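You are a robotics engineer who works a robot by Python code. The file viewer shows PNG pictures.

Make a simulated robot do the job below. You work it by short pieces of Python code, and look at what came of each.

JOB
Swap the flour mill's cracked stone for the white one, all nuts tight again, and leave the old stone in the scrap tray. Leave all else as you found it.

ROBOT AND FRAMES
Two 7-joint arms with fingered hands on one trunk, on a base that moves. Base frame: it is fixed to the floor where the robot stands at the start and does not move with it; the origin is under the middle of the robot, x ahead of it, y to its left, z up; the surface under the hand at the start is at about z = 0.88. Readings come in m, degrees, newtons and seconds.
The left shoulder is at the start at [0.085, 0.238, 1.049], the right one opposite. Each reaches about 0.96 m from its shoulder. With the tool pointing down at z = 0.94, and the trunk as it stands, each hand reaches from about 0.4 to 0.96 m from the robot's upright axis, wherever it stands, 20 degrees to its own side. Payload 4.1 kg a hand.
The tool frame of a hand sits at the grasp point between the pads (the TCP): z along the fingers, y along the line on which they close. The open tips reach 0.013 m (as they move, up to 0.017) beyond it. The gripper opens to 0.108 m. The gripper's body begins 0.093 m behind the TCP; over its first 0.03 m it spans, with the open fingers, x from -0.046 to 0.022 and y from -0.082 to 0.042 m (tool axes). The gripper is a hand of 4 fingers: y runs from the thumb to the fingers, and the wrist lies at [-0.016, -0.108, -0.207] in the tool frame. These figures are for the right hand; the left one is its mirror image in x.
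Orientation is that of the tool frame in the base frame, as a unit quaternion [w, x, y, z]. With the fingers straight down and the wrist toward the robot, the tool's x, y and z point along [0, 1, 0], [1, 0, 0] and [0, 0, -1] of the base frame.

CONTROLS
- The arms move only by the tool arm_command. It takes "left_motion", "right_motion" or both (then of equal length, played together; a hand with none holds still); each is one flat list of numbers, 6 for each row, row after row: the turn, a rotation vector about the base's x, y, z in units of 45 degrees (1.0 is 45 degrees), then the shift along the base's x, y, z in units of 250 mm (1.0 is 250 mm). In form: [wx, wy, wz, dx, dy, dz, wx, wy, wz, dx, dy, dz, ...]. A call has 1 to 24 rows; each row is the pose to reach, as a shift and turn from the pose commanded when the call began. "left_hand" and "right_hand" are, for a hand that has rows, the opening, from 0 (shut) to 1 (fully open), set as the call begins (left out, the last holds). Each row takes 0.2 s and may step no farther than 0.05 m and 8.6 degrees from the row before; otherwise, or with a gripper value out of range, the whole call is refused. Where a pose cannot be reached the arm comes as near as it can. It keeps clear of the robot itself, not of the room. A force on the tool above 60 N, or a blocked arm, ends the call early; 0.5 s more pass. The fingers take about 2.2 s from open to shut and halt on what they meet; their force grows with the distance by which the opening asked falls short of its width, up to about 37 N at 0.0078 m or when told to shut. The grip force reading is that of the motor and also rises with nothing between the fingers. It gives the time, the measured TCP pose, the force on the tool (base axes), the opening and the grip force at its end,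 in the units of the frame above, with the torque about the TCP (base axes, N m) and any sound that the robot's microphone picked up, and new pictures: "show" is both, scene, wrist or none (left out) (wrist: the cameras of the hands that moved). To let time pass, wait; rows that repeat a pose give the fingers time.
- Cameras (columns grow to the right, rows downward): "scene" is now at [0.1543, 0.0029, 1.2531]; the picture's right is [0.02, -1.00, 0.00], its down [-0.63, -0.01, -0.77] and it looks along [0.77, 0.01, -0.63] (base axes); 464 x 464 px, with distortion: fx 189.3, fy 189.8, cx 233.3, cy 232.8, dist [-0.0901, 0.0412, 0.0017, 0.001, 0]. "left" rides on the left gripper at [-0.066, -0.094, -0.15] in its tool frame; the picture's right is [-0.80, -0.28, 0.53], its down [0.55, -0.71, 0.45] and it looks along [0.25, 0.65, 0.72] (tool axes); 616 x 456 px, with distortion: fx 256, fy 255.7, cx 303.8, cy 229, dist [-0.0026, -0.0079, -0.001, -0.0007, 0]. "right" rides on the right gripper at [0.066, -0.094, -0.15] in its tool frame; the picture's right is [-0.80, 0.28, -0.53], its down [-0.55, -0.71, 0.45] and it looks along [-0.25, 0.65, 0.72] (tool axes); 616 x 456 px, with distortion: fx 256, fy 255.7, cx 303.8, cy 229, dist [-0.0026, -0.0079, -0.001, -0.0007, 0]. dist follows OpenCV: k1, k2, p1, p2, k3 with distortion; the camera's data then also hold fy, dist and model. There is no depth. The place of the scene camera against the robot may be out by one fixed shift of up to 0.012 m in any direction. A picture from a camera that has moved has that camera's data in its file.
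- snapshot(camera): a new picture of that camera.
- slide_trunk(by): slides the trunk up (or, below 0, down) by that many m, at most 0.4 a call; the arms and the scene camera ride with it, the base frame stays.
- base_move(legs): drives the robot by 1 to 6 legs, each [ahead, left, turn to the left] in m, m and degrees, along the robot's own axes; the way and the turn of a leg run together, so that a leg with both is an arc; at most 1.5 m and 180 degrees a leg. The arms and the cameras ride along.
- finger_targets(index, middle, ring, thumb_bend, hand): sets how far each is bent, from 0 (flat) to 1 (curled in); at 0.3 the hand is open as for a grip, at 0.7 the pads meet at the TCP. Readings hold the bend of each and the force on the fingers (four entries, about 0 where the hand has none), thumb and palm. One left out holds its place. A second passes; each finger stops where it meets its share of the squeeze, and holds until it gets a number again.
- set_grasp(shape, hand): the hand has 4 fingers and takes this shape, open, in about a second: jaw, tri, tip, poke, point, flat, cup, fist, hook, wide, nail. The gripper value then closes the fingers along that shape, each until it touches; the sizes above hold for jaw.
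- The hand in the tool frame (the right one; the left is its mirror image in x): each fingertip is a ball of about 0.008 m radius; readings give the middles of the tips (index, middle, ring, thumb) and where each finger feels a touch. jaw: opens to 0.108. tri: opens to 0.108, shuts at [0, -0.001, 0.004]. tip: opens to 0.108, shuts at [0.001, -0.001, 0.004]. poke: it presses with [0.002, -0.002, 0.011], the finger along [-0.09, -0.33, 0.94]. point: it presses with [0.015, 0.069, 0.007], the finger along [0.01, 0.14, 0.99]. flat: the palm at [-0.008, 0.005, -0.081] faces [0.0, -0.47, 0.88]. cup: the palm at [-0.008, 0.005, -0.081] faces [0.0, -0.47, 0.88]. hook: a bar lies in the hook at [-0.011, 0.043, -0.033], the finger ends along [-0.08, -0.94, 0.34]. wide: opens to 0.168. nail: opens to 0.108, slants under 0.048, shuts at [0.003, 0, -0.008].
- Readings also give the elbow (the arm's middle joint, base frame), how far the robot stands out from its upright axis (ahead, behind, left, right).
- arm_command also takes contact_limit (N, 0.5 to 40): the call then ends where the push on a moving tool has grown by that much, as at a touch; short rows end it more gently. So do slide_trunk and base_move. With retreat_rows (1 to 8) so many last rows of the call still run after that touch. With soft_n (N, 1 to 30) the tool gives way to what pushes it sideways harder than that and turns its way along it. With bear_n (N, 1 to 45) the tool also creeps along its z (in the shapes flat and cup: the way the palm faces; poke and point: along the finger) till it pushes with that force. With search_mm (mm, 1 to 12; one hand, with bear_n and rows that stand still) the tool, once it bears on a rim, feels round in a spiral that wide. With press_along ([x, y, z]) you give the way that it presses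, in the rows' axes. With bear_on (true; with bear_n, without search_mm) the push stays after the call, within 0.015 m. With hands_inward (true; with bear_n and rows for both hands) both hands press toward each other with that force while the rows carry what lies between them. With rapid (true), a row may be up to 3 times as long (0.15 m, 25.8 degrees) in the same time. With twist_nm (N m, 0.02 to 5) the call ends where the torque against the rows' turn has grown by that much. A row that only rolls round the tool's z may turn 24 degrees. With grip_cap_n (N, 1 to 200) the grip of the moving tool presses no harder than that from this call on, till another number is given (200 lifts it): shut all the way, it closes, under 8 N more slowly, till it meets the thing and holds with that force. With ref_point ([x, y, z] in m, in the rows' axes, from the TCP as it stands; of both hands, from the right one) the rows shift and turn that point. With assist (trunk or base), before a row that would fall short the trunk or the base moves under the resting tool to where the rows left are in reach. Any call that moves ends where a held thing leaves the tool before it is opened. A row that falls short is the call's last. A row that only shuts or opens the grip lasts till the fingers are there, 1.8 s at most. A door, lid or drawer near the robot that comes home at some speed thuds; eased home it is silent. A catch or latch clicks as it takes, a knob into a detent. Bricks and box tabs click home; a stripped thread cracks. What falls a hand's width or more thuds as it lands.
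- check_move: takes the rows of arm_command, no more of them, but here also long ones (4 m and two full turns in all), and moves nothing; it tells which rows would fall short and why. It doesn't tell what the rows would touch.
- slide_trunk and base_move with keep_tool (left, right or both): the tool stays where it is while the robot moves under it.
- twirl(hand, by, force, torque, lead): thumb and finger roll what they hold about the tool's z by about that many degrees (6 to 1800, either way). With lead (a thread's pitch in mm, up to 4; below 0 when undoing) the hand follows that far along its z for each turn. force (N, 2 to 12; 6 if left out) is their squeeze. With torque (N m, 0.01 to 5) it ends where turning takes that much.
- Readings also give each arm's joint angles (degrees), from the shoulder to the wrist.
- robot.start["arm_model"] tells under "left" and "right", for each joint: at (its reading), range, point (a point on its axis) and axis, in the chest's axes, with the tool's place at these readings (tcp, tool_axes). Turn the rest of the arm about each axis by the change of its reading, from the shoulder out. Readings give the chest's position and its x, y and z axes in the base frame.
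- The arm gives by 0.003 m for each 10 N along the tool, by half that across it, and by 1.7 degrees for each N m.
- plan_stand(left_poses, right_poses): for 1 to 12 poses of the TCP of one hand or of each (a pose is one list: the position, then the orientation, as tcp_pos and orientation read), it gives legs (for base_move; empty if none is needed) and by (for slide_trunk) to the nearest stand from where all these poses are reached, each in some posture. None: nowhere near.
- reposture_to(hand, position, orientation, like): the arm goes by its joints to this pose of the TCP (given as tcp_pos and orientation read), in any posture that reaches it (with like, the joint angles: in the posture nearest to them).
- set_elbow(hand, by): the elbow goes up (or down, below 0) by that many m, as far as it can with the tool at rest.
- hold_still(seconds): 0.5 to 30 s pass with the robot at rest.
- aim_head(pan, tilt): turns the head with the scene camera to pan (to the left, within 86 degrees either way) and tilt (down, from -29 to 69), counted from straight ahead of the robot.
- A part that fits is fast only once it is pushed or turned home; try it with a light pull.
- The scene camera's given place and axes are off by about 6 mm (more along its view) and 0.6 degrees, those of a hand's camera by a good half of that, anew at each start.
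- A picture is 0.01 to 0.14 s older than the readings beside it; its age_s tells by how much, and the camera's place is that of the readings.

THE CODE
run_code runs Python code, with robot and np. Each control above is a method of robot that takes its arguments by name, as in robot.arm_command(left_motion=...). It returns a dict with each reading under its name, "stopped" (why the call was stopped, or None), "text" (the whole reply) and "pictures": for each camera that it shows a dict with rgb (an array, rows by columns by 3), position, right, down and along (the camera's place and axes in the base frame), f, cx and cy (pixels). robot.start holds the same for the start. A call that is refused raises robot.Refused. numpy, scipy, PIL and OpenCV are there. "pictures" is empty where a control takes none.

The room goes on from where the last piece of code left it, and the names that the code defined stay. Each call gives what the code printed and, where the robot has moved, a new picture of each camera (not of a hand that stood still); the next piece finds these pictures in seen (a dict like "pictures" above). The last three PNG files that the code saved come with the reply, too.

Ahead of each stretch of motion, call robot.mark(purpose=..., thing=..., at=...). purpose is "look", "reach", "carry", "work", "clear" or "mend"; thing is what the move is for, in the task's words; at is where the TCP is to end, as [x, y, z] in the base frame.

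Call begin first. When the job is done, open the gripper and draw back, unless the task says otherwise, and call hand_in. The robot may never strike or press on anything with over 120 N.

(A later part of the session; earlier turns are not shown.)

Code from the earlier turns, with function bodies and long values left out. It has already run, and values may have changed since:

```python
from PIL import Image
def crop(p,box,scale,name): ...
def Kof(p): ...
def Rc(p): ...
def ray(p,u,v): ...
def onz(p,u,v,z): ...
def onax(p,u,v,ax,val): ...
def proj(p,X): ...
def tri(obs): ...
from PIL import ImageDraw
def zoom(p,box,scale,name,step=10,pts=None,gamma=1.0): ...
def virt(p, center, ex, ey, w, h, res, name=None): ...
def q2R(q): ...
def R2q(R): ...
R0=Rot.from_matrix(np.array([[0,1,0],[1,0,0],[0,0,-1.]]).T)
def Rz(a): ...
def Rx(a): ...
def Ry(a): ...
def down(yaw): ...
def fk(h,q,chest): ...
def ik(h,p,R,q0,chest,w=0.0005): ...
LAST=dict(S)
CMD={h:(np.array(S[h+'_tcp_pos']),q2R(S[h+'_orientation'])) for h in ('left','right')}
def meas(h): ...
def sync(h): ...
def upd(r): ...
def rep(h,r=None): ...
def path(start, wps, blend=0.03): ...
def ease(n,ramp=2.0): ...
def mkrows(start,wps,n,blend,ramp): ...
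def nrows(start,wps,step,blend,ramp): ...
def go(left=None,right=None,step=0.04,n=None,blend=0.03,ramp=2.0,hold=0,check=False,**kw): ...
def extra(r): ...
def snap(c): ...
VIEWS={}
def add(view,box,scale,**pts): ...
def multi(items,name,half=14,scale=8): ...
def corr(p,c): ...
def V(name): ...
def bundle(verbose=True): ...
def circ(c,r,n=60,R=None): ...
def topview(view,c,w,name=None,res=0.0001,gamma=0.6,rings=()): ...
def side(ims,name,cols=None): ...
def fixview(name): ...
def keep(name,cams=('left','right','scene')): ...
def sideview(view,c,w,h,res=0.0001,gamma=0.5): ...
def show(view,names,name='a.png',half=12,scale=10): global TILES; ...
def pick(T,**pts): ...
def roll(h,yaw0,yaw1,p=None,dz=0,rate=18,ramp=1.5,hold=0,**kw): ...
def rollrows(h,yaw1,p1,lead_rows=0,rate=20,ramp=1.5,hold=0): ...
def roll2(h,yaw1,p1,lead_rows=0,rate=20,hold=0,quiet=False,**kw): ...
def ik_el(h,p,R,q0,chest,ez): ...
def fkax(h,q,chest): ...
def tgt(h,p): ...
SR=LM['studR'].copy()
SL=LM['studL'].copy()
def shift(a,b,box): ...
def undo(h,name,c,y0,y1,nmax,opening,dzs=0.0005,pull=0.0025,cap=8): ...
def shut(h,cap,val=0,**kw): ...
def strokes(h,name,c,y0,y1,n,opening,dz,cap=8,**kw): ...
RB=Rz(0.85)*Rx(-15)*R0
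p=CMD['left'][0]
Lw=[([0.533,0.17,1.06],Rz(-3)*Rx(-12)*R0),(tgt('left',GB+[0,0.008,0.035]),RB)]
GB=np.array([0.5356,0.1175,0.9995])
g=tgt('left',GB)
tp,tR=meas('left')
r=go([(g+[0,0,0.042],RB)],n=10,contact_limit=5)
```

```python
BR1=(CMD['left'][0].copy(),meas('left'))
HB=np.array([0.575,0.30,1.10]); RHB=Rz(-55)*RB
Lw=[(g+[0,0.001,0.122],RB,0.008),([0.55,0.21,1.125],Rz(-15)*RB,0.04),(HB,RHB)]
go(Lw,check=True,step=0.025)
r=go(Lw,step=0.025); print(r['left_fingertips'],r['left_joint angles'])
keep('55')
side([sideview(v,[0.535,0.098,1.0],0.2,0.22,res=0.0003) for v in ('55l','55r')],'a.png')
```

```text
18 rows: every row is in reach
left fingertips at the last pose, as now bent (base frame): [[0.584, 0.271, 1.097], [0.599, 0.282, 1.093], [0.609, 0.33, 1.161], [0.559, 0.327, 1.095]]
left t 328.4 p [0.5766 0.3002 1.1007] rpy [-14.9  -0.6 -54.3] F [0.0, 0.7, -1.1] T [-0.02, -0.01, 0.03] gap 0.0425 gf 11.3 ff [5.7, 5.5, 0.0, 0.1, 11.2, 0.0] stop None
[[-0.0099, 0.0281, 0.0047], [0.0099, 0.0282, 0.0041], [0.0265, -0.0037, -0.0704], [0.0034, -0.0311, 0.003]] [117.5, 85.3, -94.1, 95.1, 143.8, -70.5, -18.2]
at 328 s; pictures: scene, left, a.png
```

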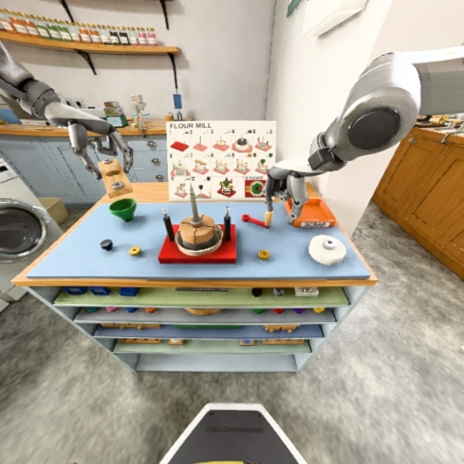

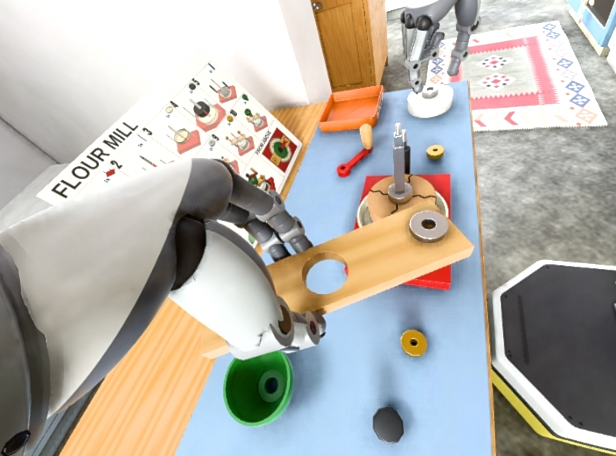

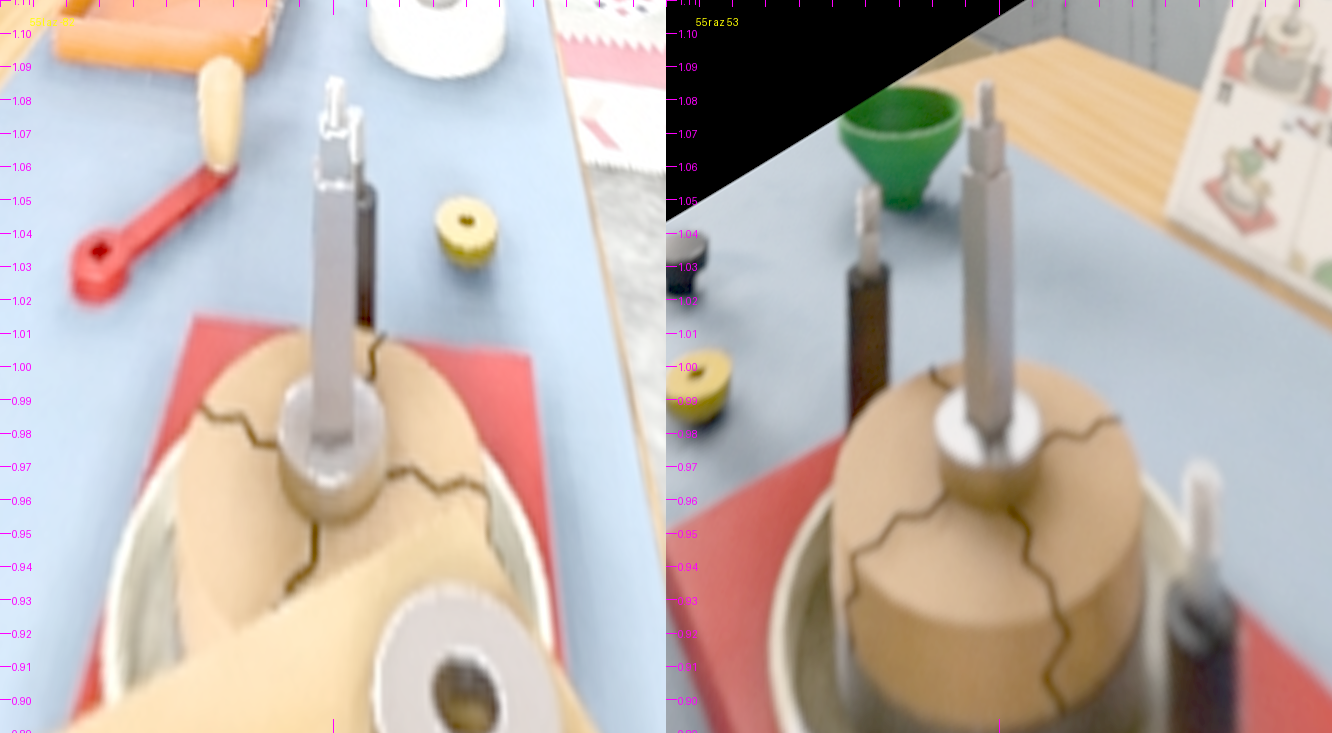

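```python
def stonepts(c,z0,r=0.045,h=0.026,rh=0.015,hh=0.016,n=48):
    return np.vstack([circ([c[0],c[1],z0],r,n),circ([c[0],c[1],z0+h],r,n),circ([c[0],c[1],z0+h],rh,n//2),circ([c[0],c[1],z0+h+hh],rh,n//2)])
def over(view,pts,scale=5,m=10,gamma=1.0):
    p=V(view) if isinstance(view,str) else view
    uv=proj(p,pts); b=[int(uv[:,0].min()-m),int(uv[:,1].min()-m),int(uv[:,0].max()+m),int(uv[:,1].max()+m)]
    zoom(p,tuple(b),scale,'t.png',10,pts=pts,gamma=gamma); return Image.open('t.png').copy()
W=np.array([0.5096,-0.2502])
side([over(v,stonepts(W,0.892),sc_,gamma=1.8) for v,sc_ in (('42r',4),('44r',5),('27l',5),('55s',10))],'a.png',2)
side([over(v,stonepts([0.5335,0.1],0.9405),sc_) for v,sc_ in (('55r',5),('55l',6),('42r',3),('55s',10))],'b.png',2)
```

```text
at 328 s; pictures: a.png, t.png, b.png
```

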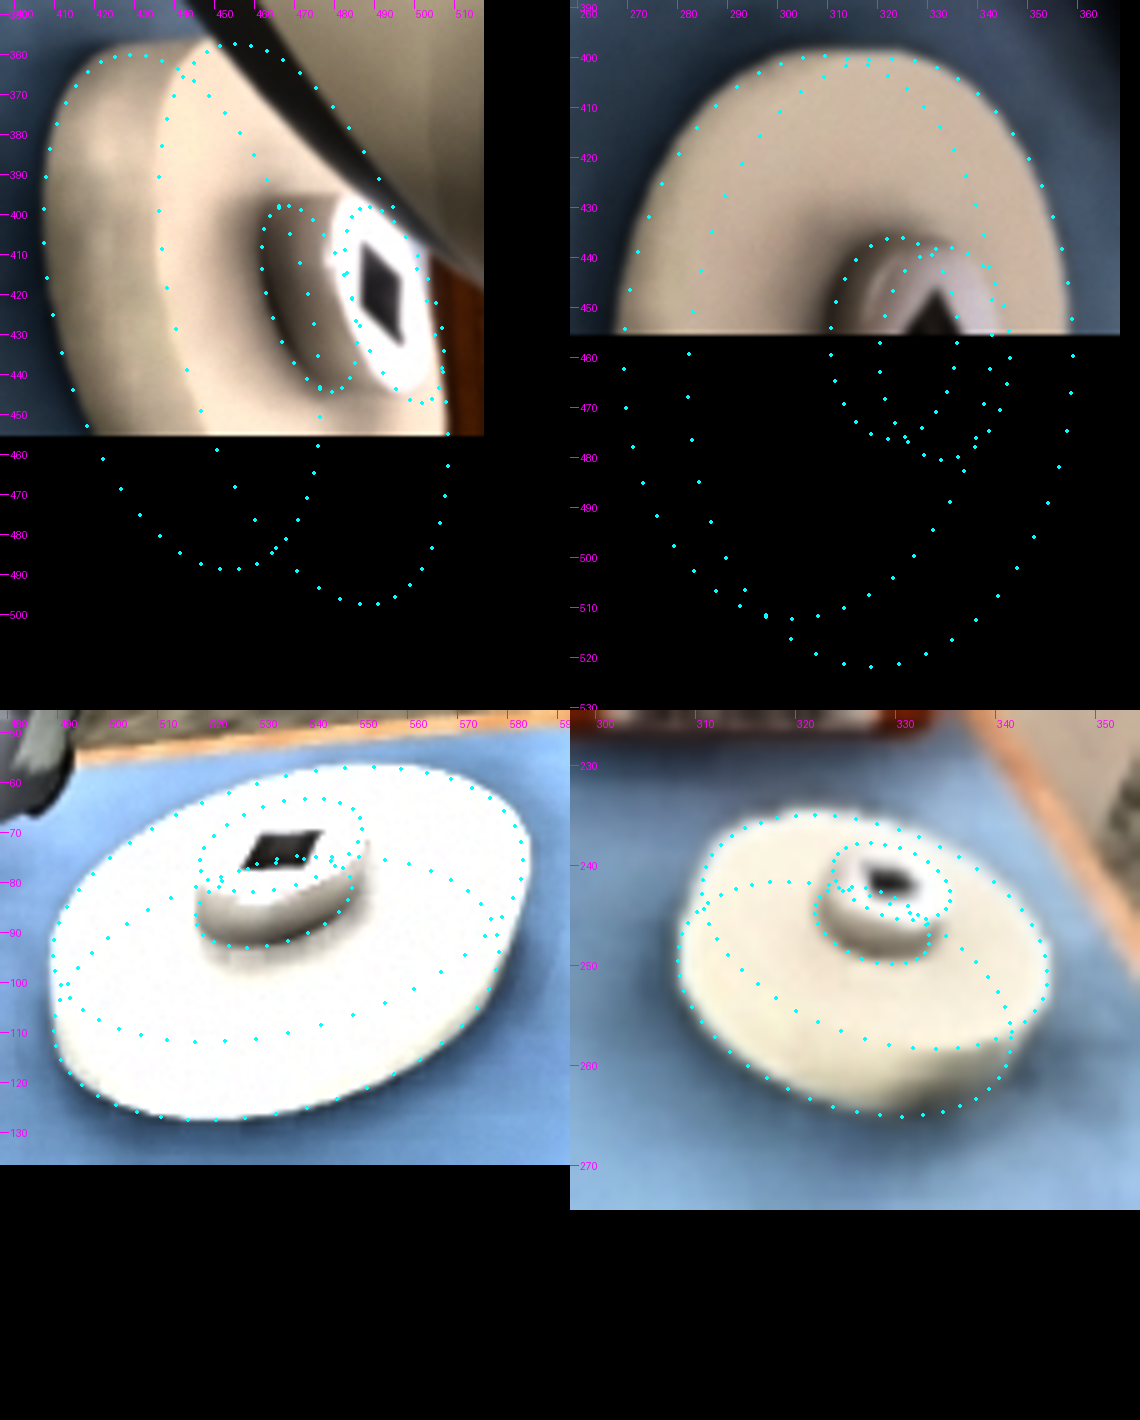

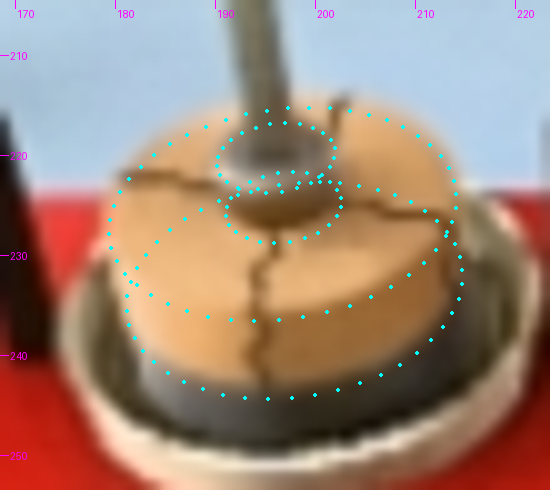

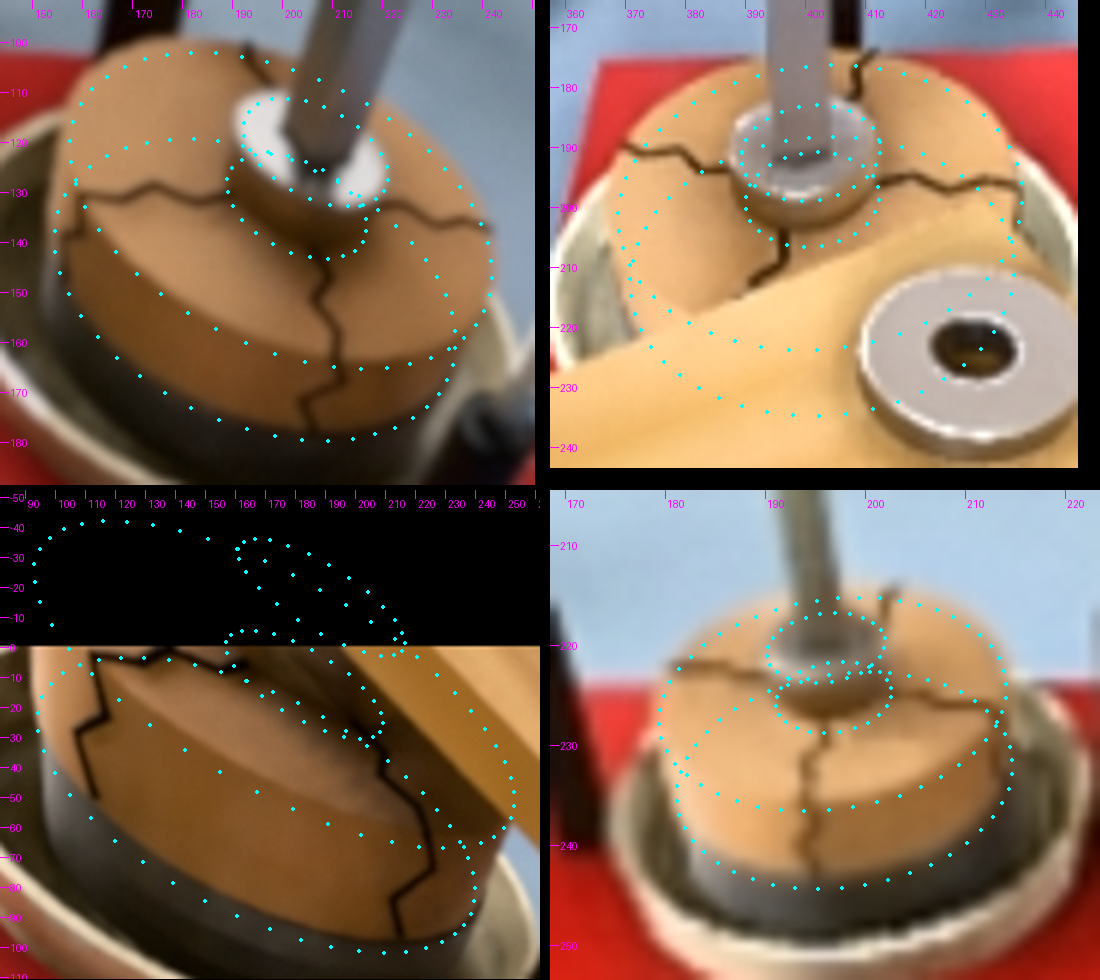

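```python
def handview(view,other,xt,res=0.0003,w=0.2,h=0.2,c=(0,-0.05)):
    tp,tR=VIEWS[other]['tcp']; p=V(view)
    cen=tp+tR.apply([xt,c[0],c[1]])
    im=Image.fromarray(virt(p,cen,tR.apply([0,1,0]),tR.apply([0,0,1]),w,h,res)); d=ImageDraw.Draw(im)
    for a in np.arange(-0.14,0.1,0.02):
        x=im.width/2+(a-c[0])/res; y=im.height/2+(a-c[1])/res
        d.text((x,2),'%d'%round(a*1000),fill=(255,0,255)); d.text((2,y),'%d'%round(a*1000),fill=(255,0,255))
        for b in np.arange(-0.14,0.1,0.02):
            yy=im.height/2+(b-c[1])/res; d.ellipse([x-1,yy-1,x+1,yy+1],fill=(0,255,255))
    print(view,tR.inv().apply(p['position']-tp)); return im
side([handview('26r','26l',-0.014),handview('51r','51l',-0.014),handview('25l','25r',0.012),handview('3r','3l',-0.005)],'a.png',2)
```

```text
26r [-0.1909 -0.0124 -0.1782]
51r [-0.2532 -0.1504 -0.0848]
25l [ 0.2049 -0.0456 -0.1695]
3r [-0.215   0.0433 -0.1743]
at 328 s; pictures: a.png
```

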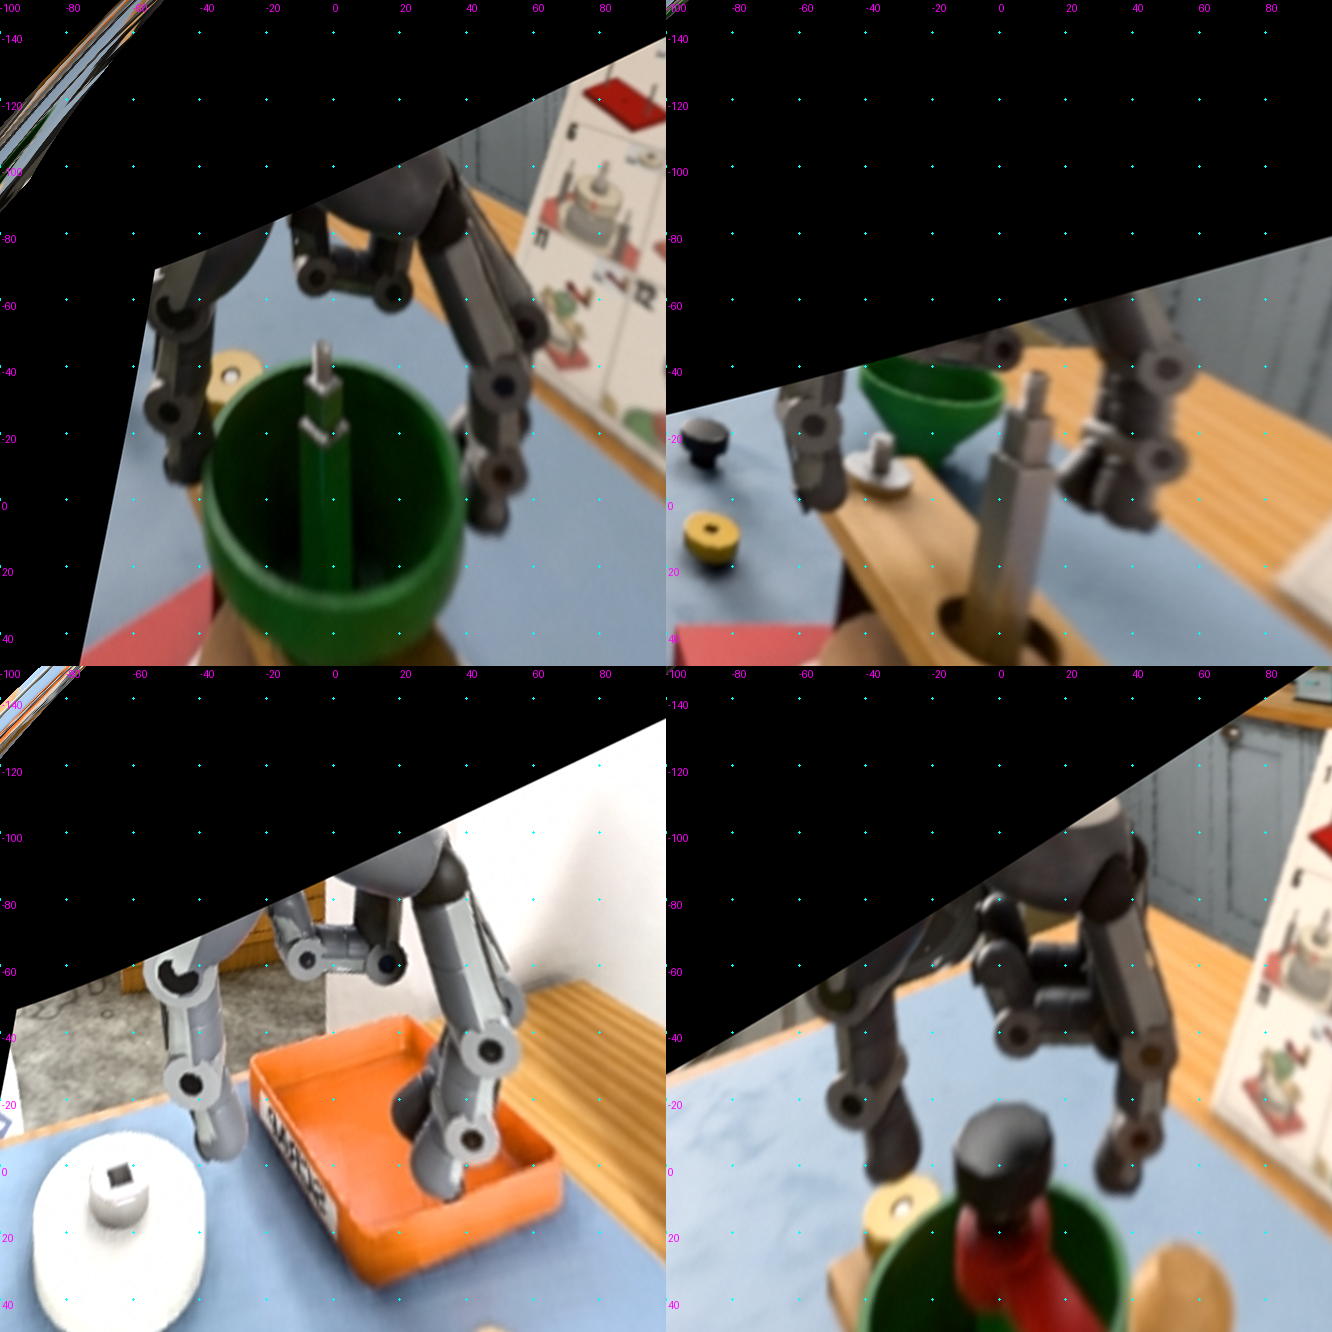

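```python
def capsules(shape,gap):
    t=gap/2+0.007; k=(t-0.046)
    xi=0.009 if shape=='tri' else 0.002
    C=[]
    def chain(n,ps,r):
        for a,b in zip(ps[:-1],ps[1:]): C.append((n,np.array(a),np.array(b),r))
    chain('index',[(xi,t,.004),(xi,.051+.8*k,-.008),((xi+.013)/2,.051+.42*k,-.035),(.013,.033,-.085)],.009)
    if shape=='tri': chain('middle',[(-.01,t,.004),(-.01,.053+.8*k,-.009),(-.01,.06+.5*k,-.038),(-.008,.038,-.09)],.009)
    else: chain('middle',[(-.008,.038,-.09),(-.01,.03,-.042),(-.01,.005,-.042),(-.01,-.004,-.052)],.009)
    chain('ring',[(-.028,.033,-.088),(-.028,.018,-.046),(-.028,-.007,-.048),(-.027,-.008,-.062)],.009)
    chain('thumb',[(-.006,-t,.003),(-.007,-.049-.8*k,-.026),(-.008,-.046-.4*k,-.054)],.011)
    chain('thenar',[(-.008,-.046-.4*k,-.06),(-.005,-.035,-.095)],.017)
    pts=[];rad=[];nm=[]
    for n,a,b,r in C:
        for s in np.linspace(0,1,12): pts.append(a+(b-a)*s);rad.append(r);nm.append(n)
    for x in np.linspace(-.051,.025,8):
        for y in np.linspace(-.05,.044,12):
            for z in (-.08,-.1,-.12,-.14): pts.append([x,y,z]);rad.append(0);nm.append('palm')
    return np.array(pts),np.array(rad),nm
def vdist(P,xy,z0,z1,r): 
    dz=np.maximum(0,np.maximum(z0-P[:,2],P[:,2]-z1)); return np.hypot(np.maximum(0,np.linalg.norm(P[:,:2]-xy,axis=1)-r),dz)
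def clear(shape,gap,p,R):
    pts,rad,nm=capsules(shape,gap); P=p+R.apply(pts); out={}
    for n,d in (('postR',np.minimum(vdist(P,SR[:2],.9,.9895,.0065),vdist(P,SR[:2],.9,1.0235,.0035))),('postL',np.minimum(vdist(P,SL[:2],.9,.9895,.0065),vdist(P,SL[:2],.9,1.0235,.0035))),('shaft',np.minimum(vdist(P,np.array([.533,.101]),.9,1.058,.0085),vdist(P,np.array([.532,.102]),.9,1.088,.005)))):
        i=np.argmin(d-rad); out[n]=(round((d-rad)[i]*1000),nm[i])
    return out
OLD=np.array([0.5337,0.1003,0.9565])
q=np.array(LAST['right_joint angles']);ch=np.array(LAST['chest position'])
for psi in (-40,-50,-60,-70,-80):
    for th in (32,40):
        R=Rz(psi)*Rx(th)*R0; p=OLD+[0,0,0.002]-R.apply([0,0,0.004])
        q_,e=ik('right',p,R,q,ch)
        print(psi,th,'tri',clear('tri',0.10,p,R),'tip',clear('tip',0.10,p,R)['postR'],np.round(q_),round(e,2),np.round(fk('right',q_,ch)[2][3],2))
```

```text
-40 32 tri {'postR': (0, 'middle'), 'postL': (47, 'thumb'), 'shaft': (15, 'palm')} tip (5, 'palm') [ 117.   30.  -85.  109. -110.   88.  -24.] 0.0 [ 0.43 -0.23  1.25]
-40 40 tri {'postR': (-6, 'middle'), 'postL': (46, 'thumb'), 'shaft': (27, 'palm')} tip (4, 'middle') [ 108.   30.  -78.  114. -121.   95.  -19.] 0.0 [ 0.45 -0.25  1.21]
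-50 32 tri {'postR': (-1, 'middle'), 'postL': (37, 'thumb'), 'shaft': (15, 'palm')} tip (14, 'middle') [ 122.   26.  -91.  104. -103.   89.  -16.] 0.0 [ 0.41 -0.19  1.27]
-50 40 tri {'postR': (-6, 'middle'), 'postL': (36, 'thumb'), 'shaft': (26, 'palm')} tip (12, 'index') [ 115.   26.  -83.  110. -115.   97.   -9.] 0.0 [ 0.44 -0.21  1.23]
-60 32 tri {'postR': (-7, 'middle'), 'postL': (27, 'thumb'), 'shaft': (15, 'palm')} tip (13, 'index') [129.  21. -98.  99. -94.  88.  -9.] 0.0 [ 0.39 -0.15  1.3 ]
-60 40 tri {'postR': (-9, 'middle'), 'postL': (26, 'thumb'), 'shaft': (26, 'palm')} tip (8, 'index') [ 122.   21.  -91.  104. -106.   96.   -1.] 0.0 [ 0.41 -0.17  1.26]
-70 32 tri {'postR': (-5, 'middle'), 'postL': (17, 'thumb'), 'shaft': (14, 'palm')} tip (7, 'index') [ 134.   16. -105.   93.  -84.   86.   -5.] 0.0 [ 0.36 -0.12  1.31]
-70 40 tri {'postR': (-4, 'middle'), 'postL': (17, 'thumb'), 'shaft': (26, 'palm')} tip (5, 'index') [ 130.   16. -100.   97.  -94.   92.    5.] 0.0 [ 0.38 -0.12  1.29]
-80 32 tri {'postR': (2, 'middle'), 'postL': (8, 'thumb'), 'shaft': (14, 'palm')} tip (5, 'index') [ 139.   11. -112.   87.  -73.   85.   -3.] 0.0 [ 0.34 -0.08  1.32]
-80 40 tri {'postR': (2, 'middle'), 'postL': (8, 'thumb'), 'shaft': (26, 'palm')} tip (4, 'index') [ 137.   11. -109.   91.  -81.   88.    8.] 0.0 [ 0.35 -0.08  1.31]
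at 328 s; pictures: none, as the robot has not moved
```

```python
RS=Rz(-53)*Rx(31)*R0
GS=OLD+[0,0,0.003]-RS.apply([-0.002,0,0.0035])
print(GS,clear('tip',0.102,GS,RS))
robot.mark(purpose='reach',thing='cracked stone',at=[float(x) for x in GS])
Rw=[([0.50,0.0,1.125],Rz(-15)*Rx(15)*R0,0.04),(GS+[-0.006,-0.005,0.16],RS,0.025),(tgt('right',GS+[0,0,0.065]),RS)]
HB=HB+[0,0.03,0]
Lw=[(HB,RHB)]
go(Lw,Rw,check=True)
r=go(Lw,Rw,right_hand=0.97); print(r['right_joint angles'],r['right_fingertips'])
keep('56')
tp,tR=meas('right')
side([over('56r',np.vstack([stonepts(OLD,0.9435,hh=0.014),tp+tR.apply(LAST['right_fingertips'])[[0,3]]]),4),sideview('56l',[0.535,0.098,1.02],0.22,0.22,res=0.0003)],'a.png')
```

```text
[0.5336 0.1002 0.9635] {'postR': (16, 'middle'), 'postL': (32, 'thumb'), 'shaft': (11, 'palm')}
18 rows: every row is in reach
left fingertips at the last pose, as now bent (base frame): [[0.583, 0.302, 1.098], [0.599, 0.313, 1.093], [0.609, 0.36, 1.161], [0.559, 0.357, 1.095]]
right fingertips at the last pose, as now bent (base frame): [[0.554, 0.077, 1.025], [0.504, 0.082, 1.068], [0.485, 0.073, 1.067], [0.514, 0.124, 1.025]]
left t 333.2 p [0.5765 0.332  1.0993] rpy [-15.1  -0.4 -54.2] F [0.7, -0.3, -0.7] T [0.01, -0.02, -0.03] gap 0.0426 gf 12.0 ff [5.9, 5.4, 0.0, 0.1, 11.6, 0.0] stop None
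right t 333.2 p [0.5327 0.0993 1.029 ] rpy [ 30.8  -0.2 -52.9] F [0.0, 0.0, -0.5] T [-0.01, 0.0, 0.01] gap 0.1046 gf 0.2 ff [0.0, 0.0, 0.1, 0.1, 0.1, 0.0] stop None
[136.6, 27.6, -99.0, 99.6, -88.8, 82.4, -21.1] [[0.0003, 0.0596, 0.0037], [-0.0084, -0.0045, -0.0506], [-0.0267, -0.0079, -0.0595], [-0.0075, -0.0599, 0.0018]]
at 333 s; pictures: scene, right, left, t.png, a.png
```

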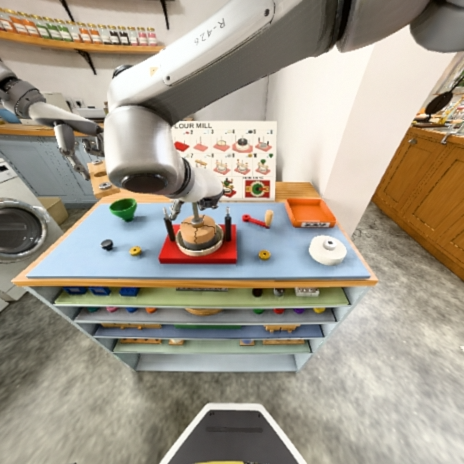

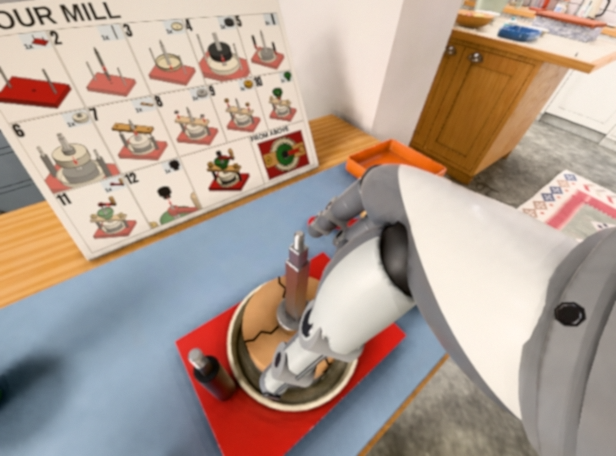

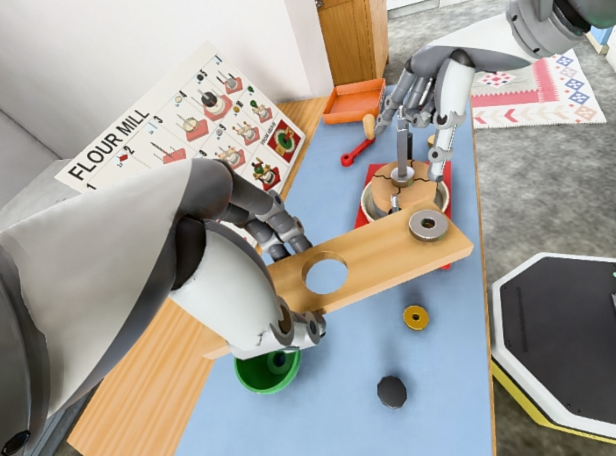

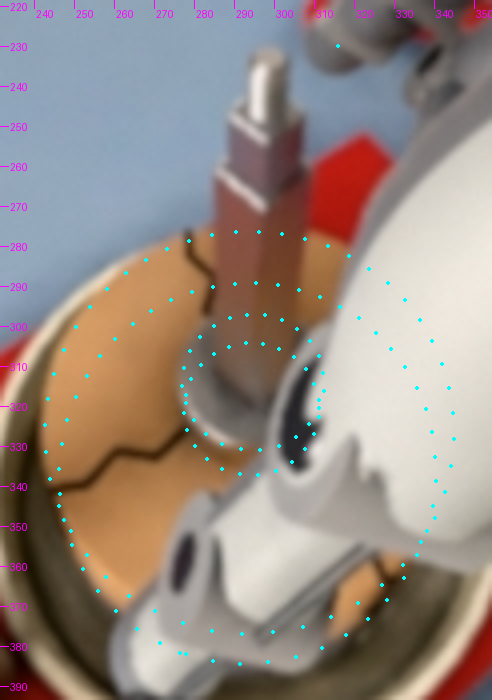

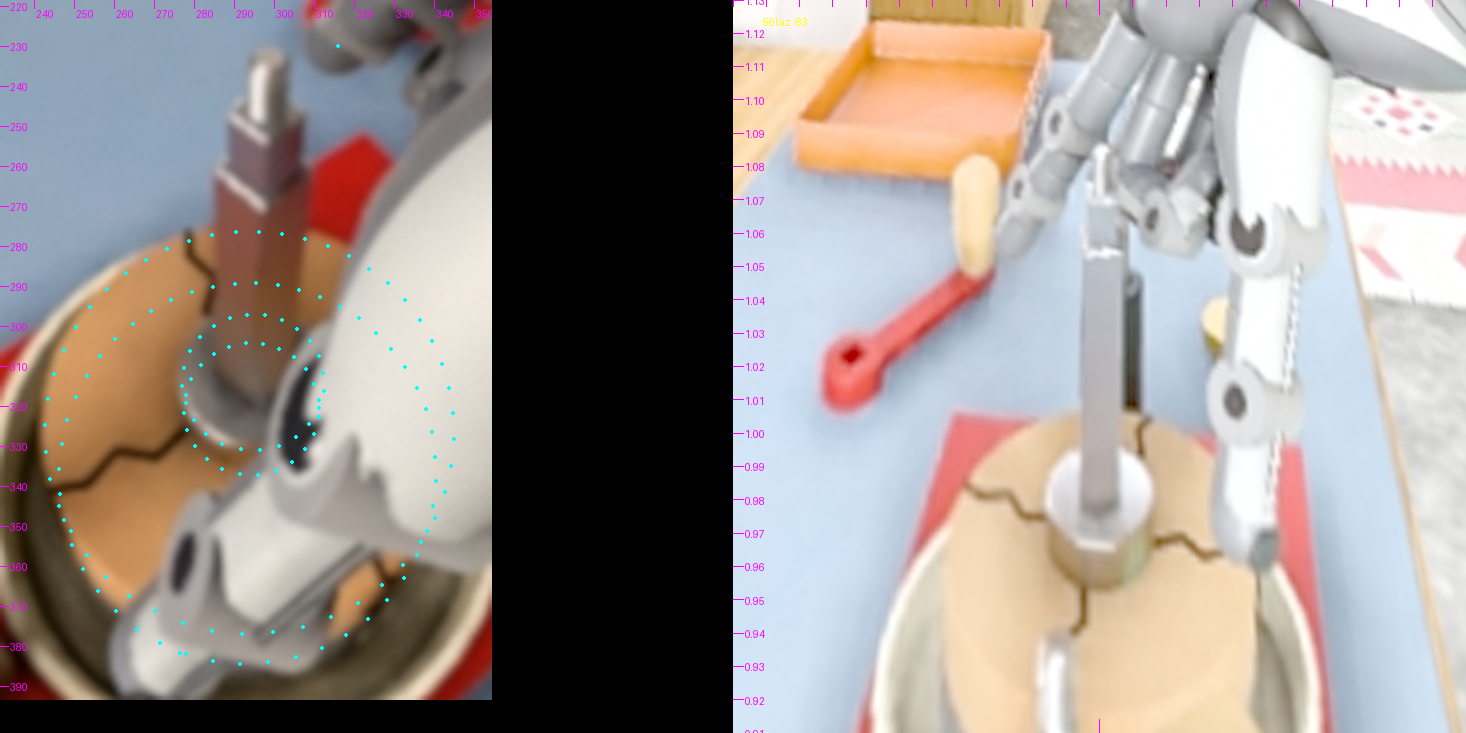

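```python
GS=OLD+[0,0,0.003]-RS.apply([-0.003,0,0.003])
gs=tgt('right',GS)
r=go(right=[(gs+[0,0,0.025],RS)],step=0.02)
r=go(right=[(gs,RS)],n=4,ramp=1,contact_limit=4)
keep('57',('right','left'))
if not r['stopped']:
    r=shut('right',22); print(r.get('right_touch'))
keep('58')
tp,tR=meas('right')
side([over('58r',np.vstack([stonepts(OLD,0.9435,hh=0.014),tp+tR.apply(LAST['right_fingertips'])[[0,3]]]),4),sideview('58l',[0.535,0.098,1.02],0.22,0.22,res=0.0003)],'a.png')
```

```text
right t 334.5 p [0.5344 0.1022 0.9901] rpy [ 30.9  -0.2 -52.9] F [-0.1, -0.7, -0.3] T [0.0, 0.01, 0.01] gap 0.1046 gf 0.1 ff [0.1, 0.0, 0.0, 0.1, 0.1, 0.1] stop None
right t 336.1 p [0.5345 0.1004 0.9642] rpy [ 30.8  -0.1 -53. ] F [-0.1, 0.8, 0.8] T [0.02, 0.02, -0.01] gap 0.1046 gf 0.1 ff [0.0, 0.1, 0.1, 0.0, 0.1, 0.0] stop None
right t 337.6 p [0.5345 0.1002 0.9643] rpy [ 30.8  -0.1 -52.9] F [-0.6, -1.6, 0.0] T [0.06, 0.02, 0.0] gap 0.0858 gf 22.2 ff [21.9, 0.0, 0.1, 0.1, 21.2, 0.0] stop None
   tips [[0.0001, 0.0493, 0.0042], [-0.0088, -0.0041, -0.0583], [-0.0265, -0.0085, -0.0663], [-0.0053, -0.0509, 0.0027]]
[[-0.0007, 0.0455, 0.0035], None, None, [-0.006, -0.045, 0.0034]]
at 338 s; pictures: scene, right, t.png, a.png
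```

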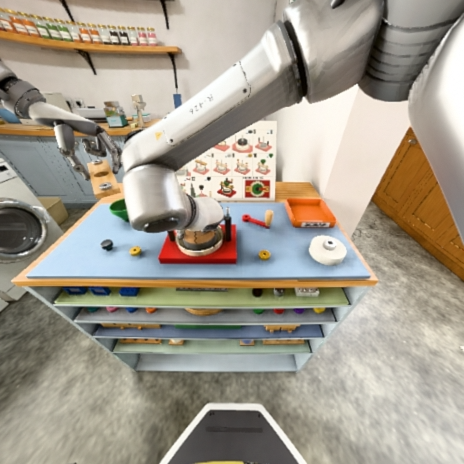

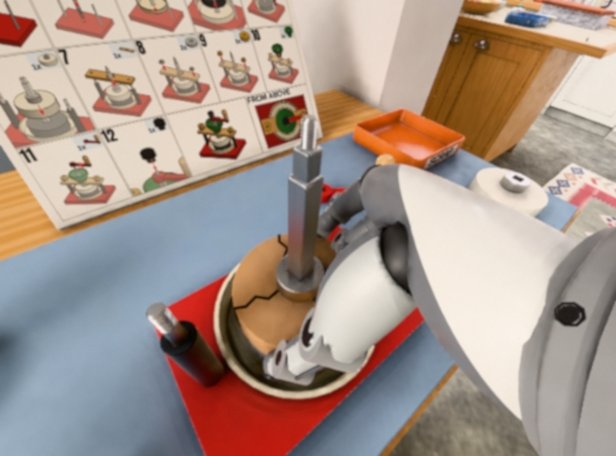

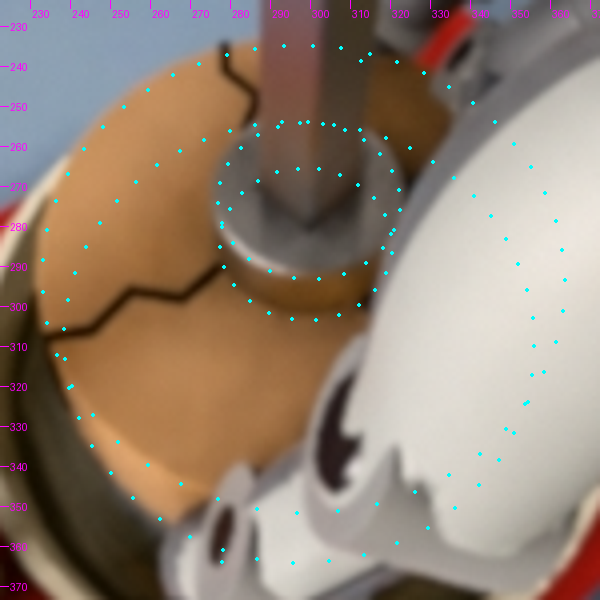

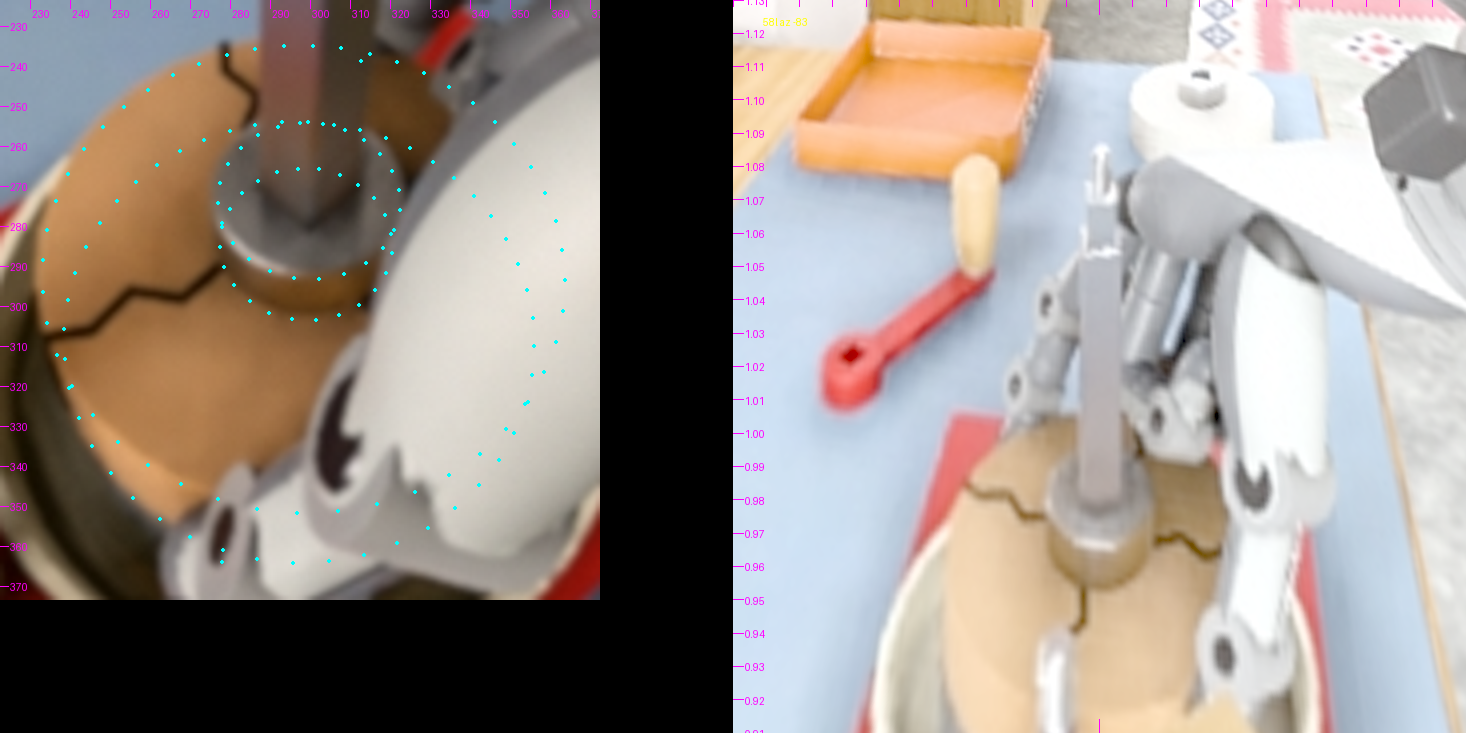

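```python
PT=np.array([0.692,-0.25,0.92])
robot.mark(purpose='carry',thing='cracked stone: off the spindle and into the scrap tray',at=[float(x) for x in PT])
OLD0=(CMD['right'][0].copy(),meas('right'))
r=go(right=[(gs+[-0.0003,0.0003,0.05],RS)],n=10,contact_limit=10,hold=2); print(r['right_fingertips'],r.get('right_mean force'))
keep('59')
side([over('59r',stonepts(OLD,0.9435+0.05,hh=0.014),4),sideview('59l',[0.535,0.098,1.02],0.22,0.22,res=0.0003)],'a.png')
```

```text
right t 340.8 p [0.5362 0.102  1.0148] rpy [ 30.7  -0.1 -53. ] F [0.7, -0.4, -4.6] T [-0.01, -0.04, -0.02] gap 0.0861 gf 21.5 ff [21.3, 0.0, 0.0, 0.1, 21.2, 0.1] stop None
[[0.0001, 0.0493, 0.0042], [-0.0089, -0.0033, -0.064], [-0.0274, -0.0036, -0.0706], [-0.0053, -0.0509, 0.0027]] [0.04, -0.43, -4.86]
at 341 s; pictures: scene, right, t.png, a.png
```

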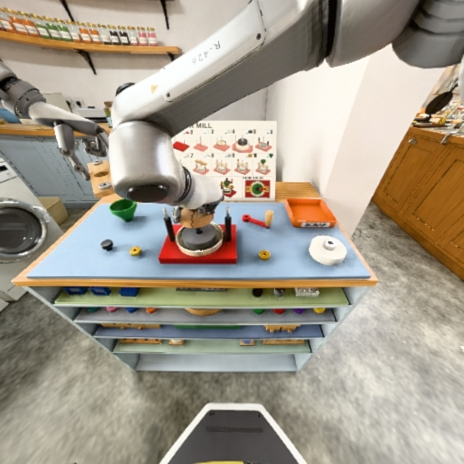

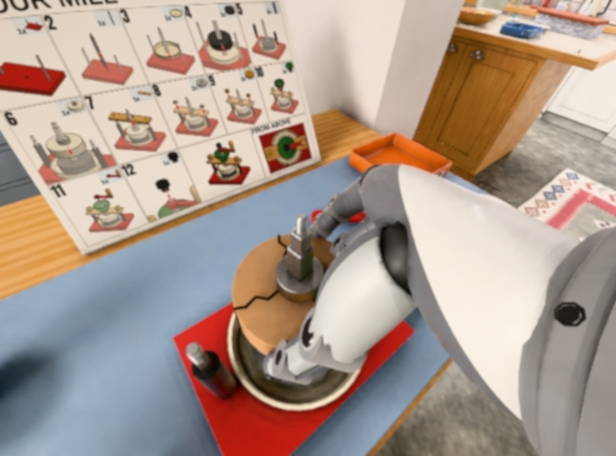

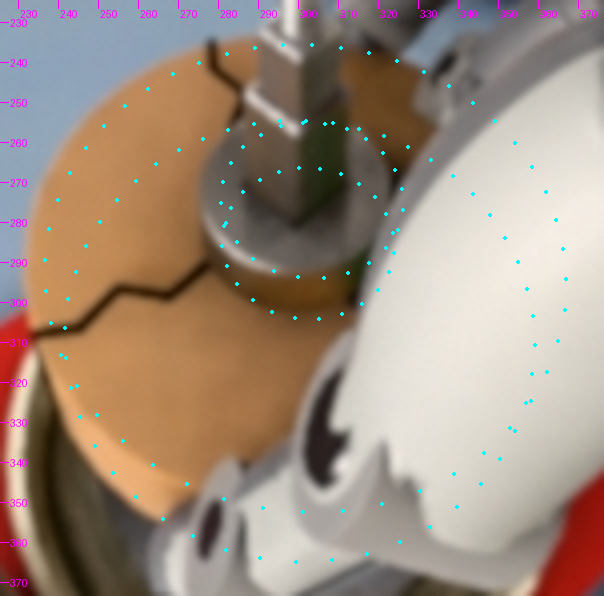

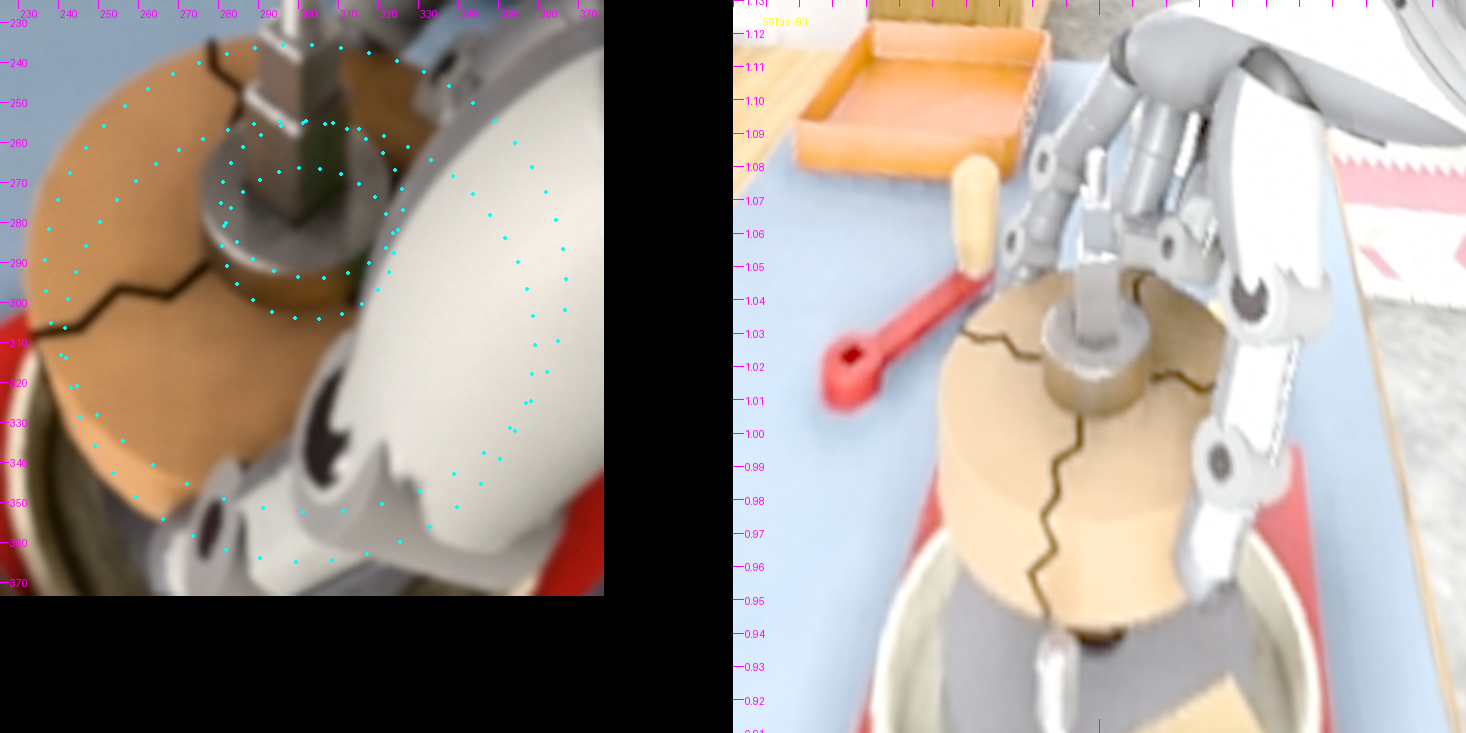

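```python
r=go(right=[(gs+[-0.001,0.0003,0.162],RS)],step=0.014,hold=0); print(r['right_fingertips'],r['right_joint angles'])
keep('60')
side([over('60r',stonepts(OLD,0.9435+0.162,hh=0.014),4),sideview('60l',[0.535,0.098,1.07],0.22,0.22,res=0.0003)],'a.png')
side([topview(v,[0.692,-0.25,0.92],0.2,res=0.0004,rings=[0.045,0.065],gamma=1) for v in ('58r','51l','32r')],'b.png')
```

```text
right t 343.5 p [0.5342 0.1006 1.1262] rpy [ 30.7  -0.1 -53. ] F [-0.4, -0.2, -4.1] T [0.01, 0.03, 0.02] gap 0.0861 gf 21.5 ff [21.1, 0.0, 0.1, 0.1, 21.1, 0.0] stop None
[[0.0001, 0.0493, 0.0042], [-0.0089, -0.0033, -0.064], [-0.0274, -0.0036, -0.0706], [-0.0053, -0.0509, 0.0027]] [141.4, 32.1, -95.7, 91.8, -83.1, 87.3, -33.7]
at 343 s; pictures: scene, right, t.png, a.png, b.png
```

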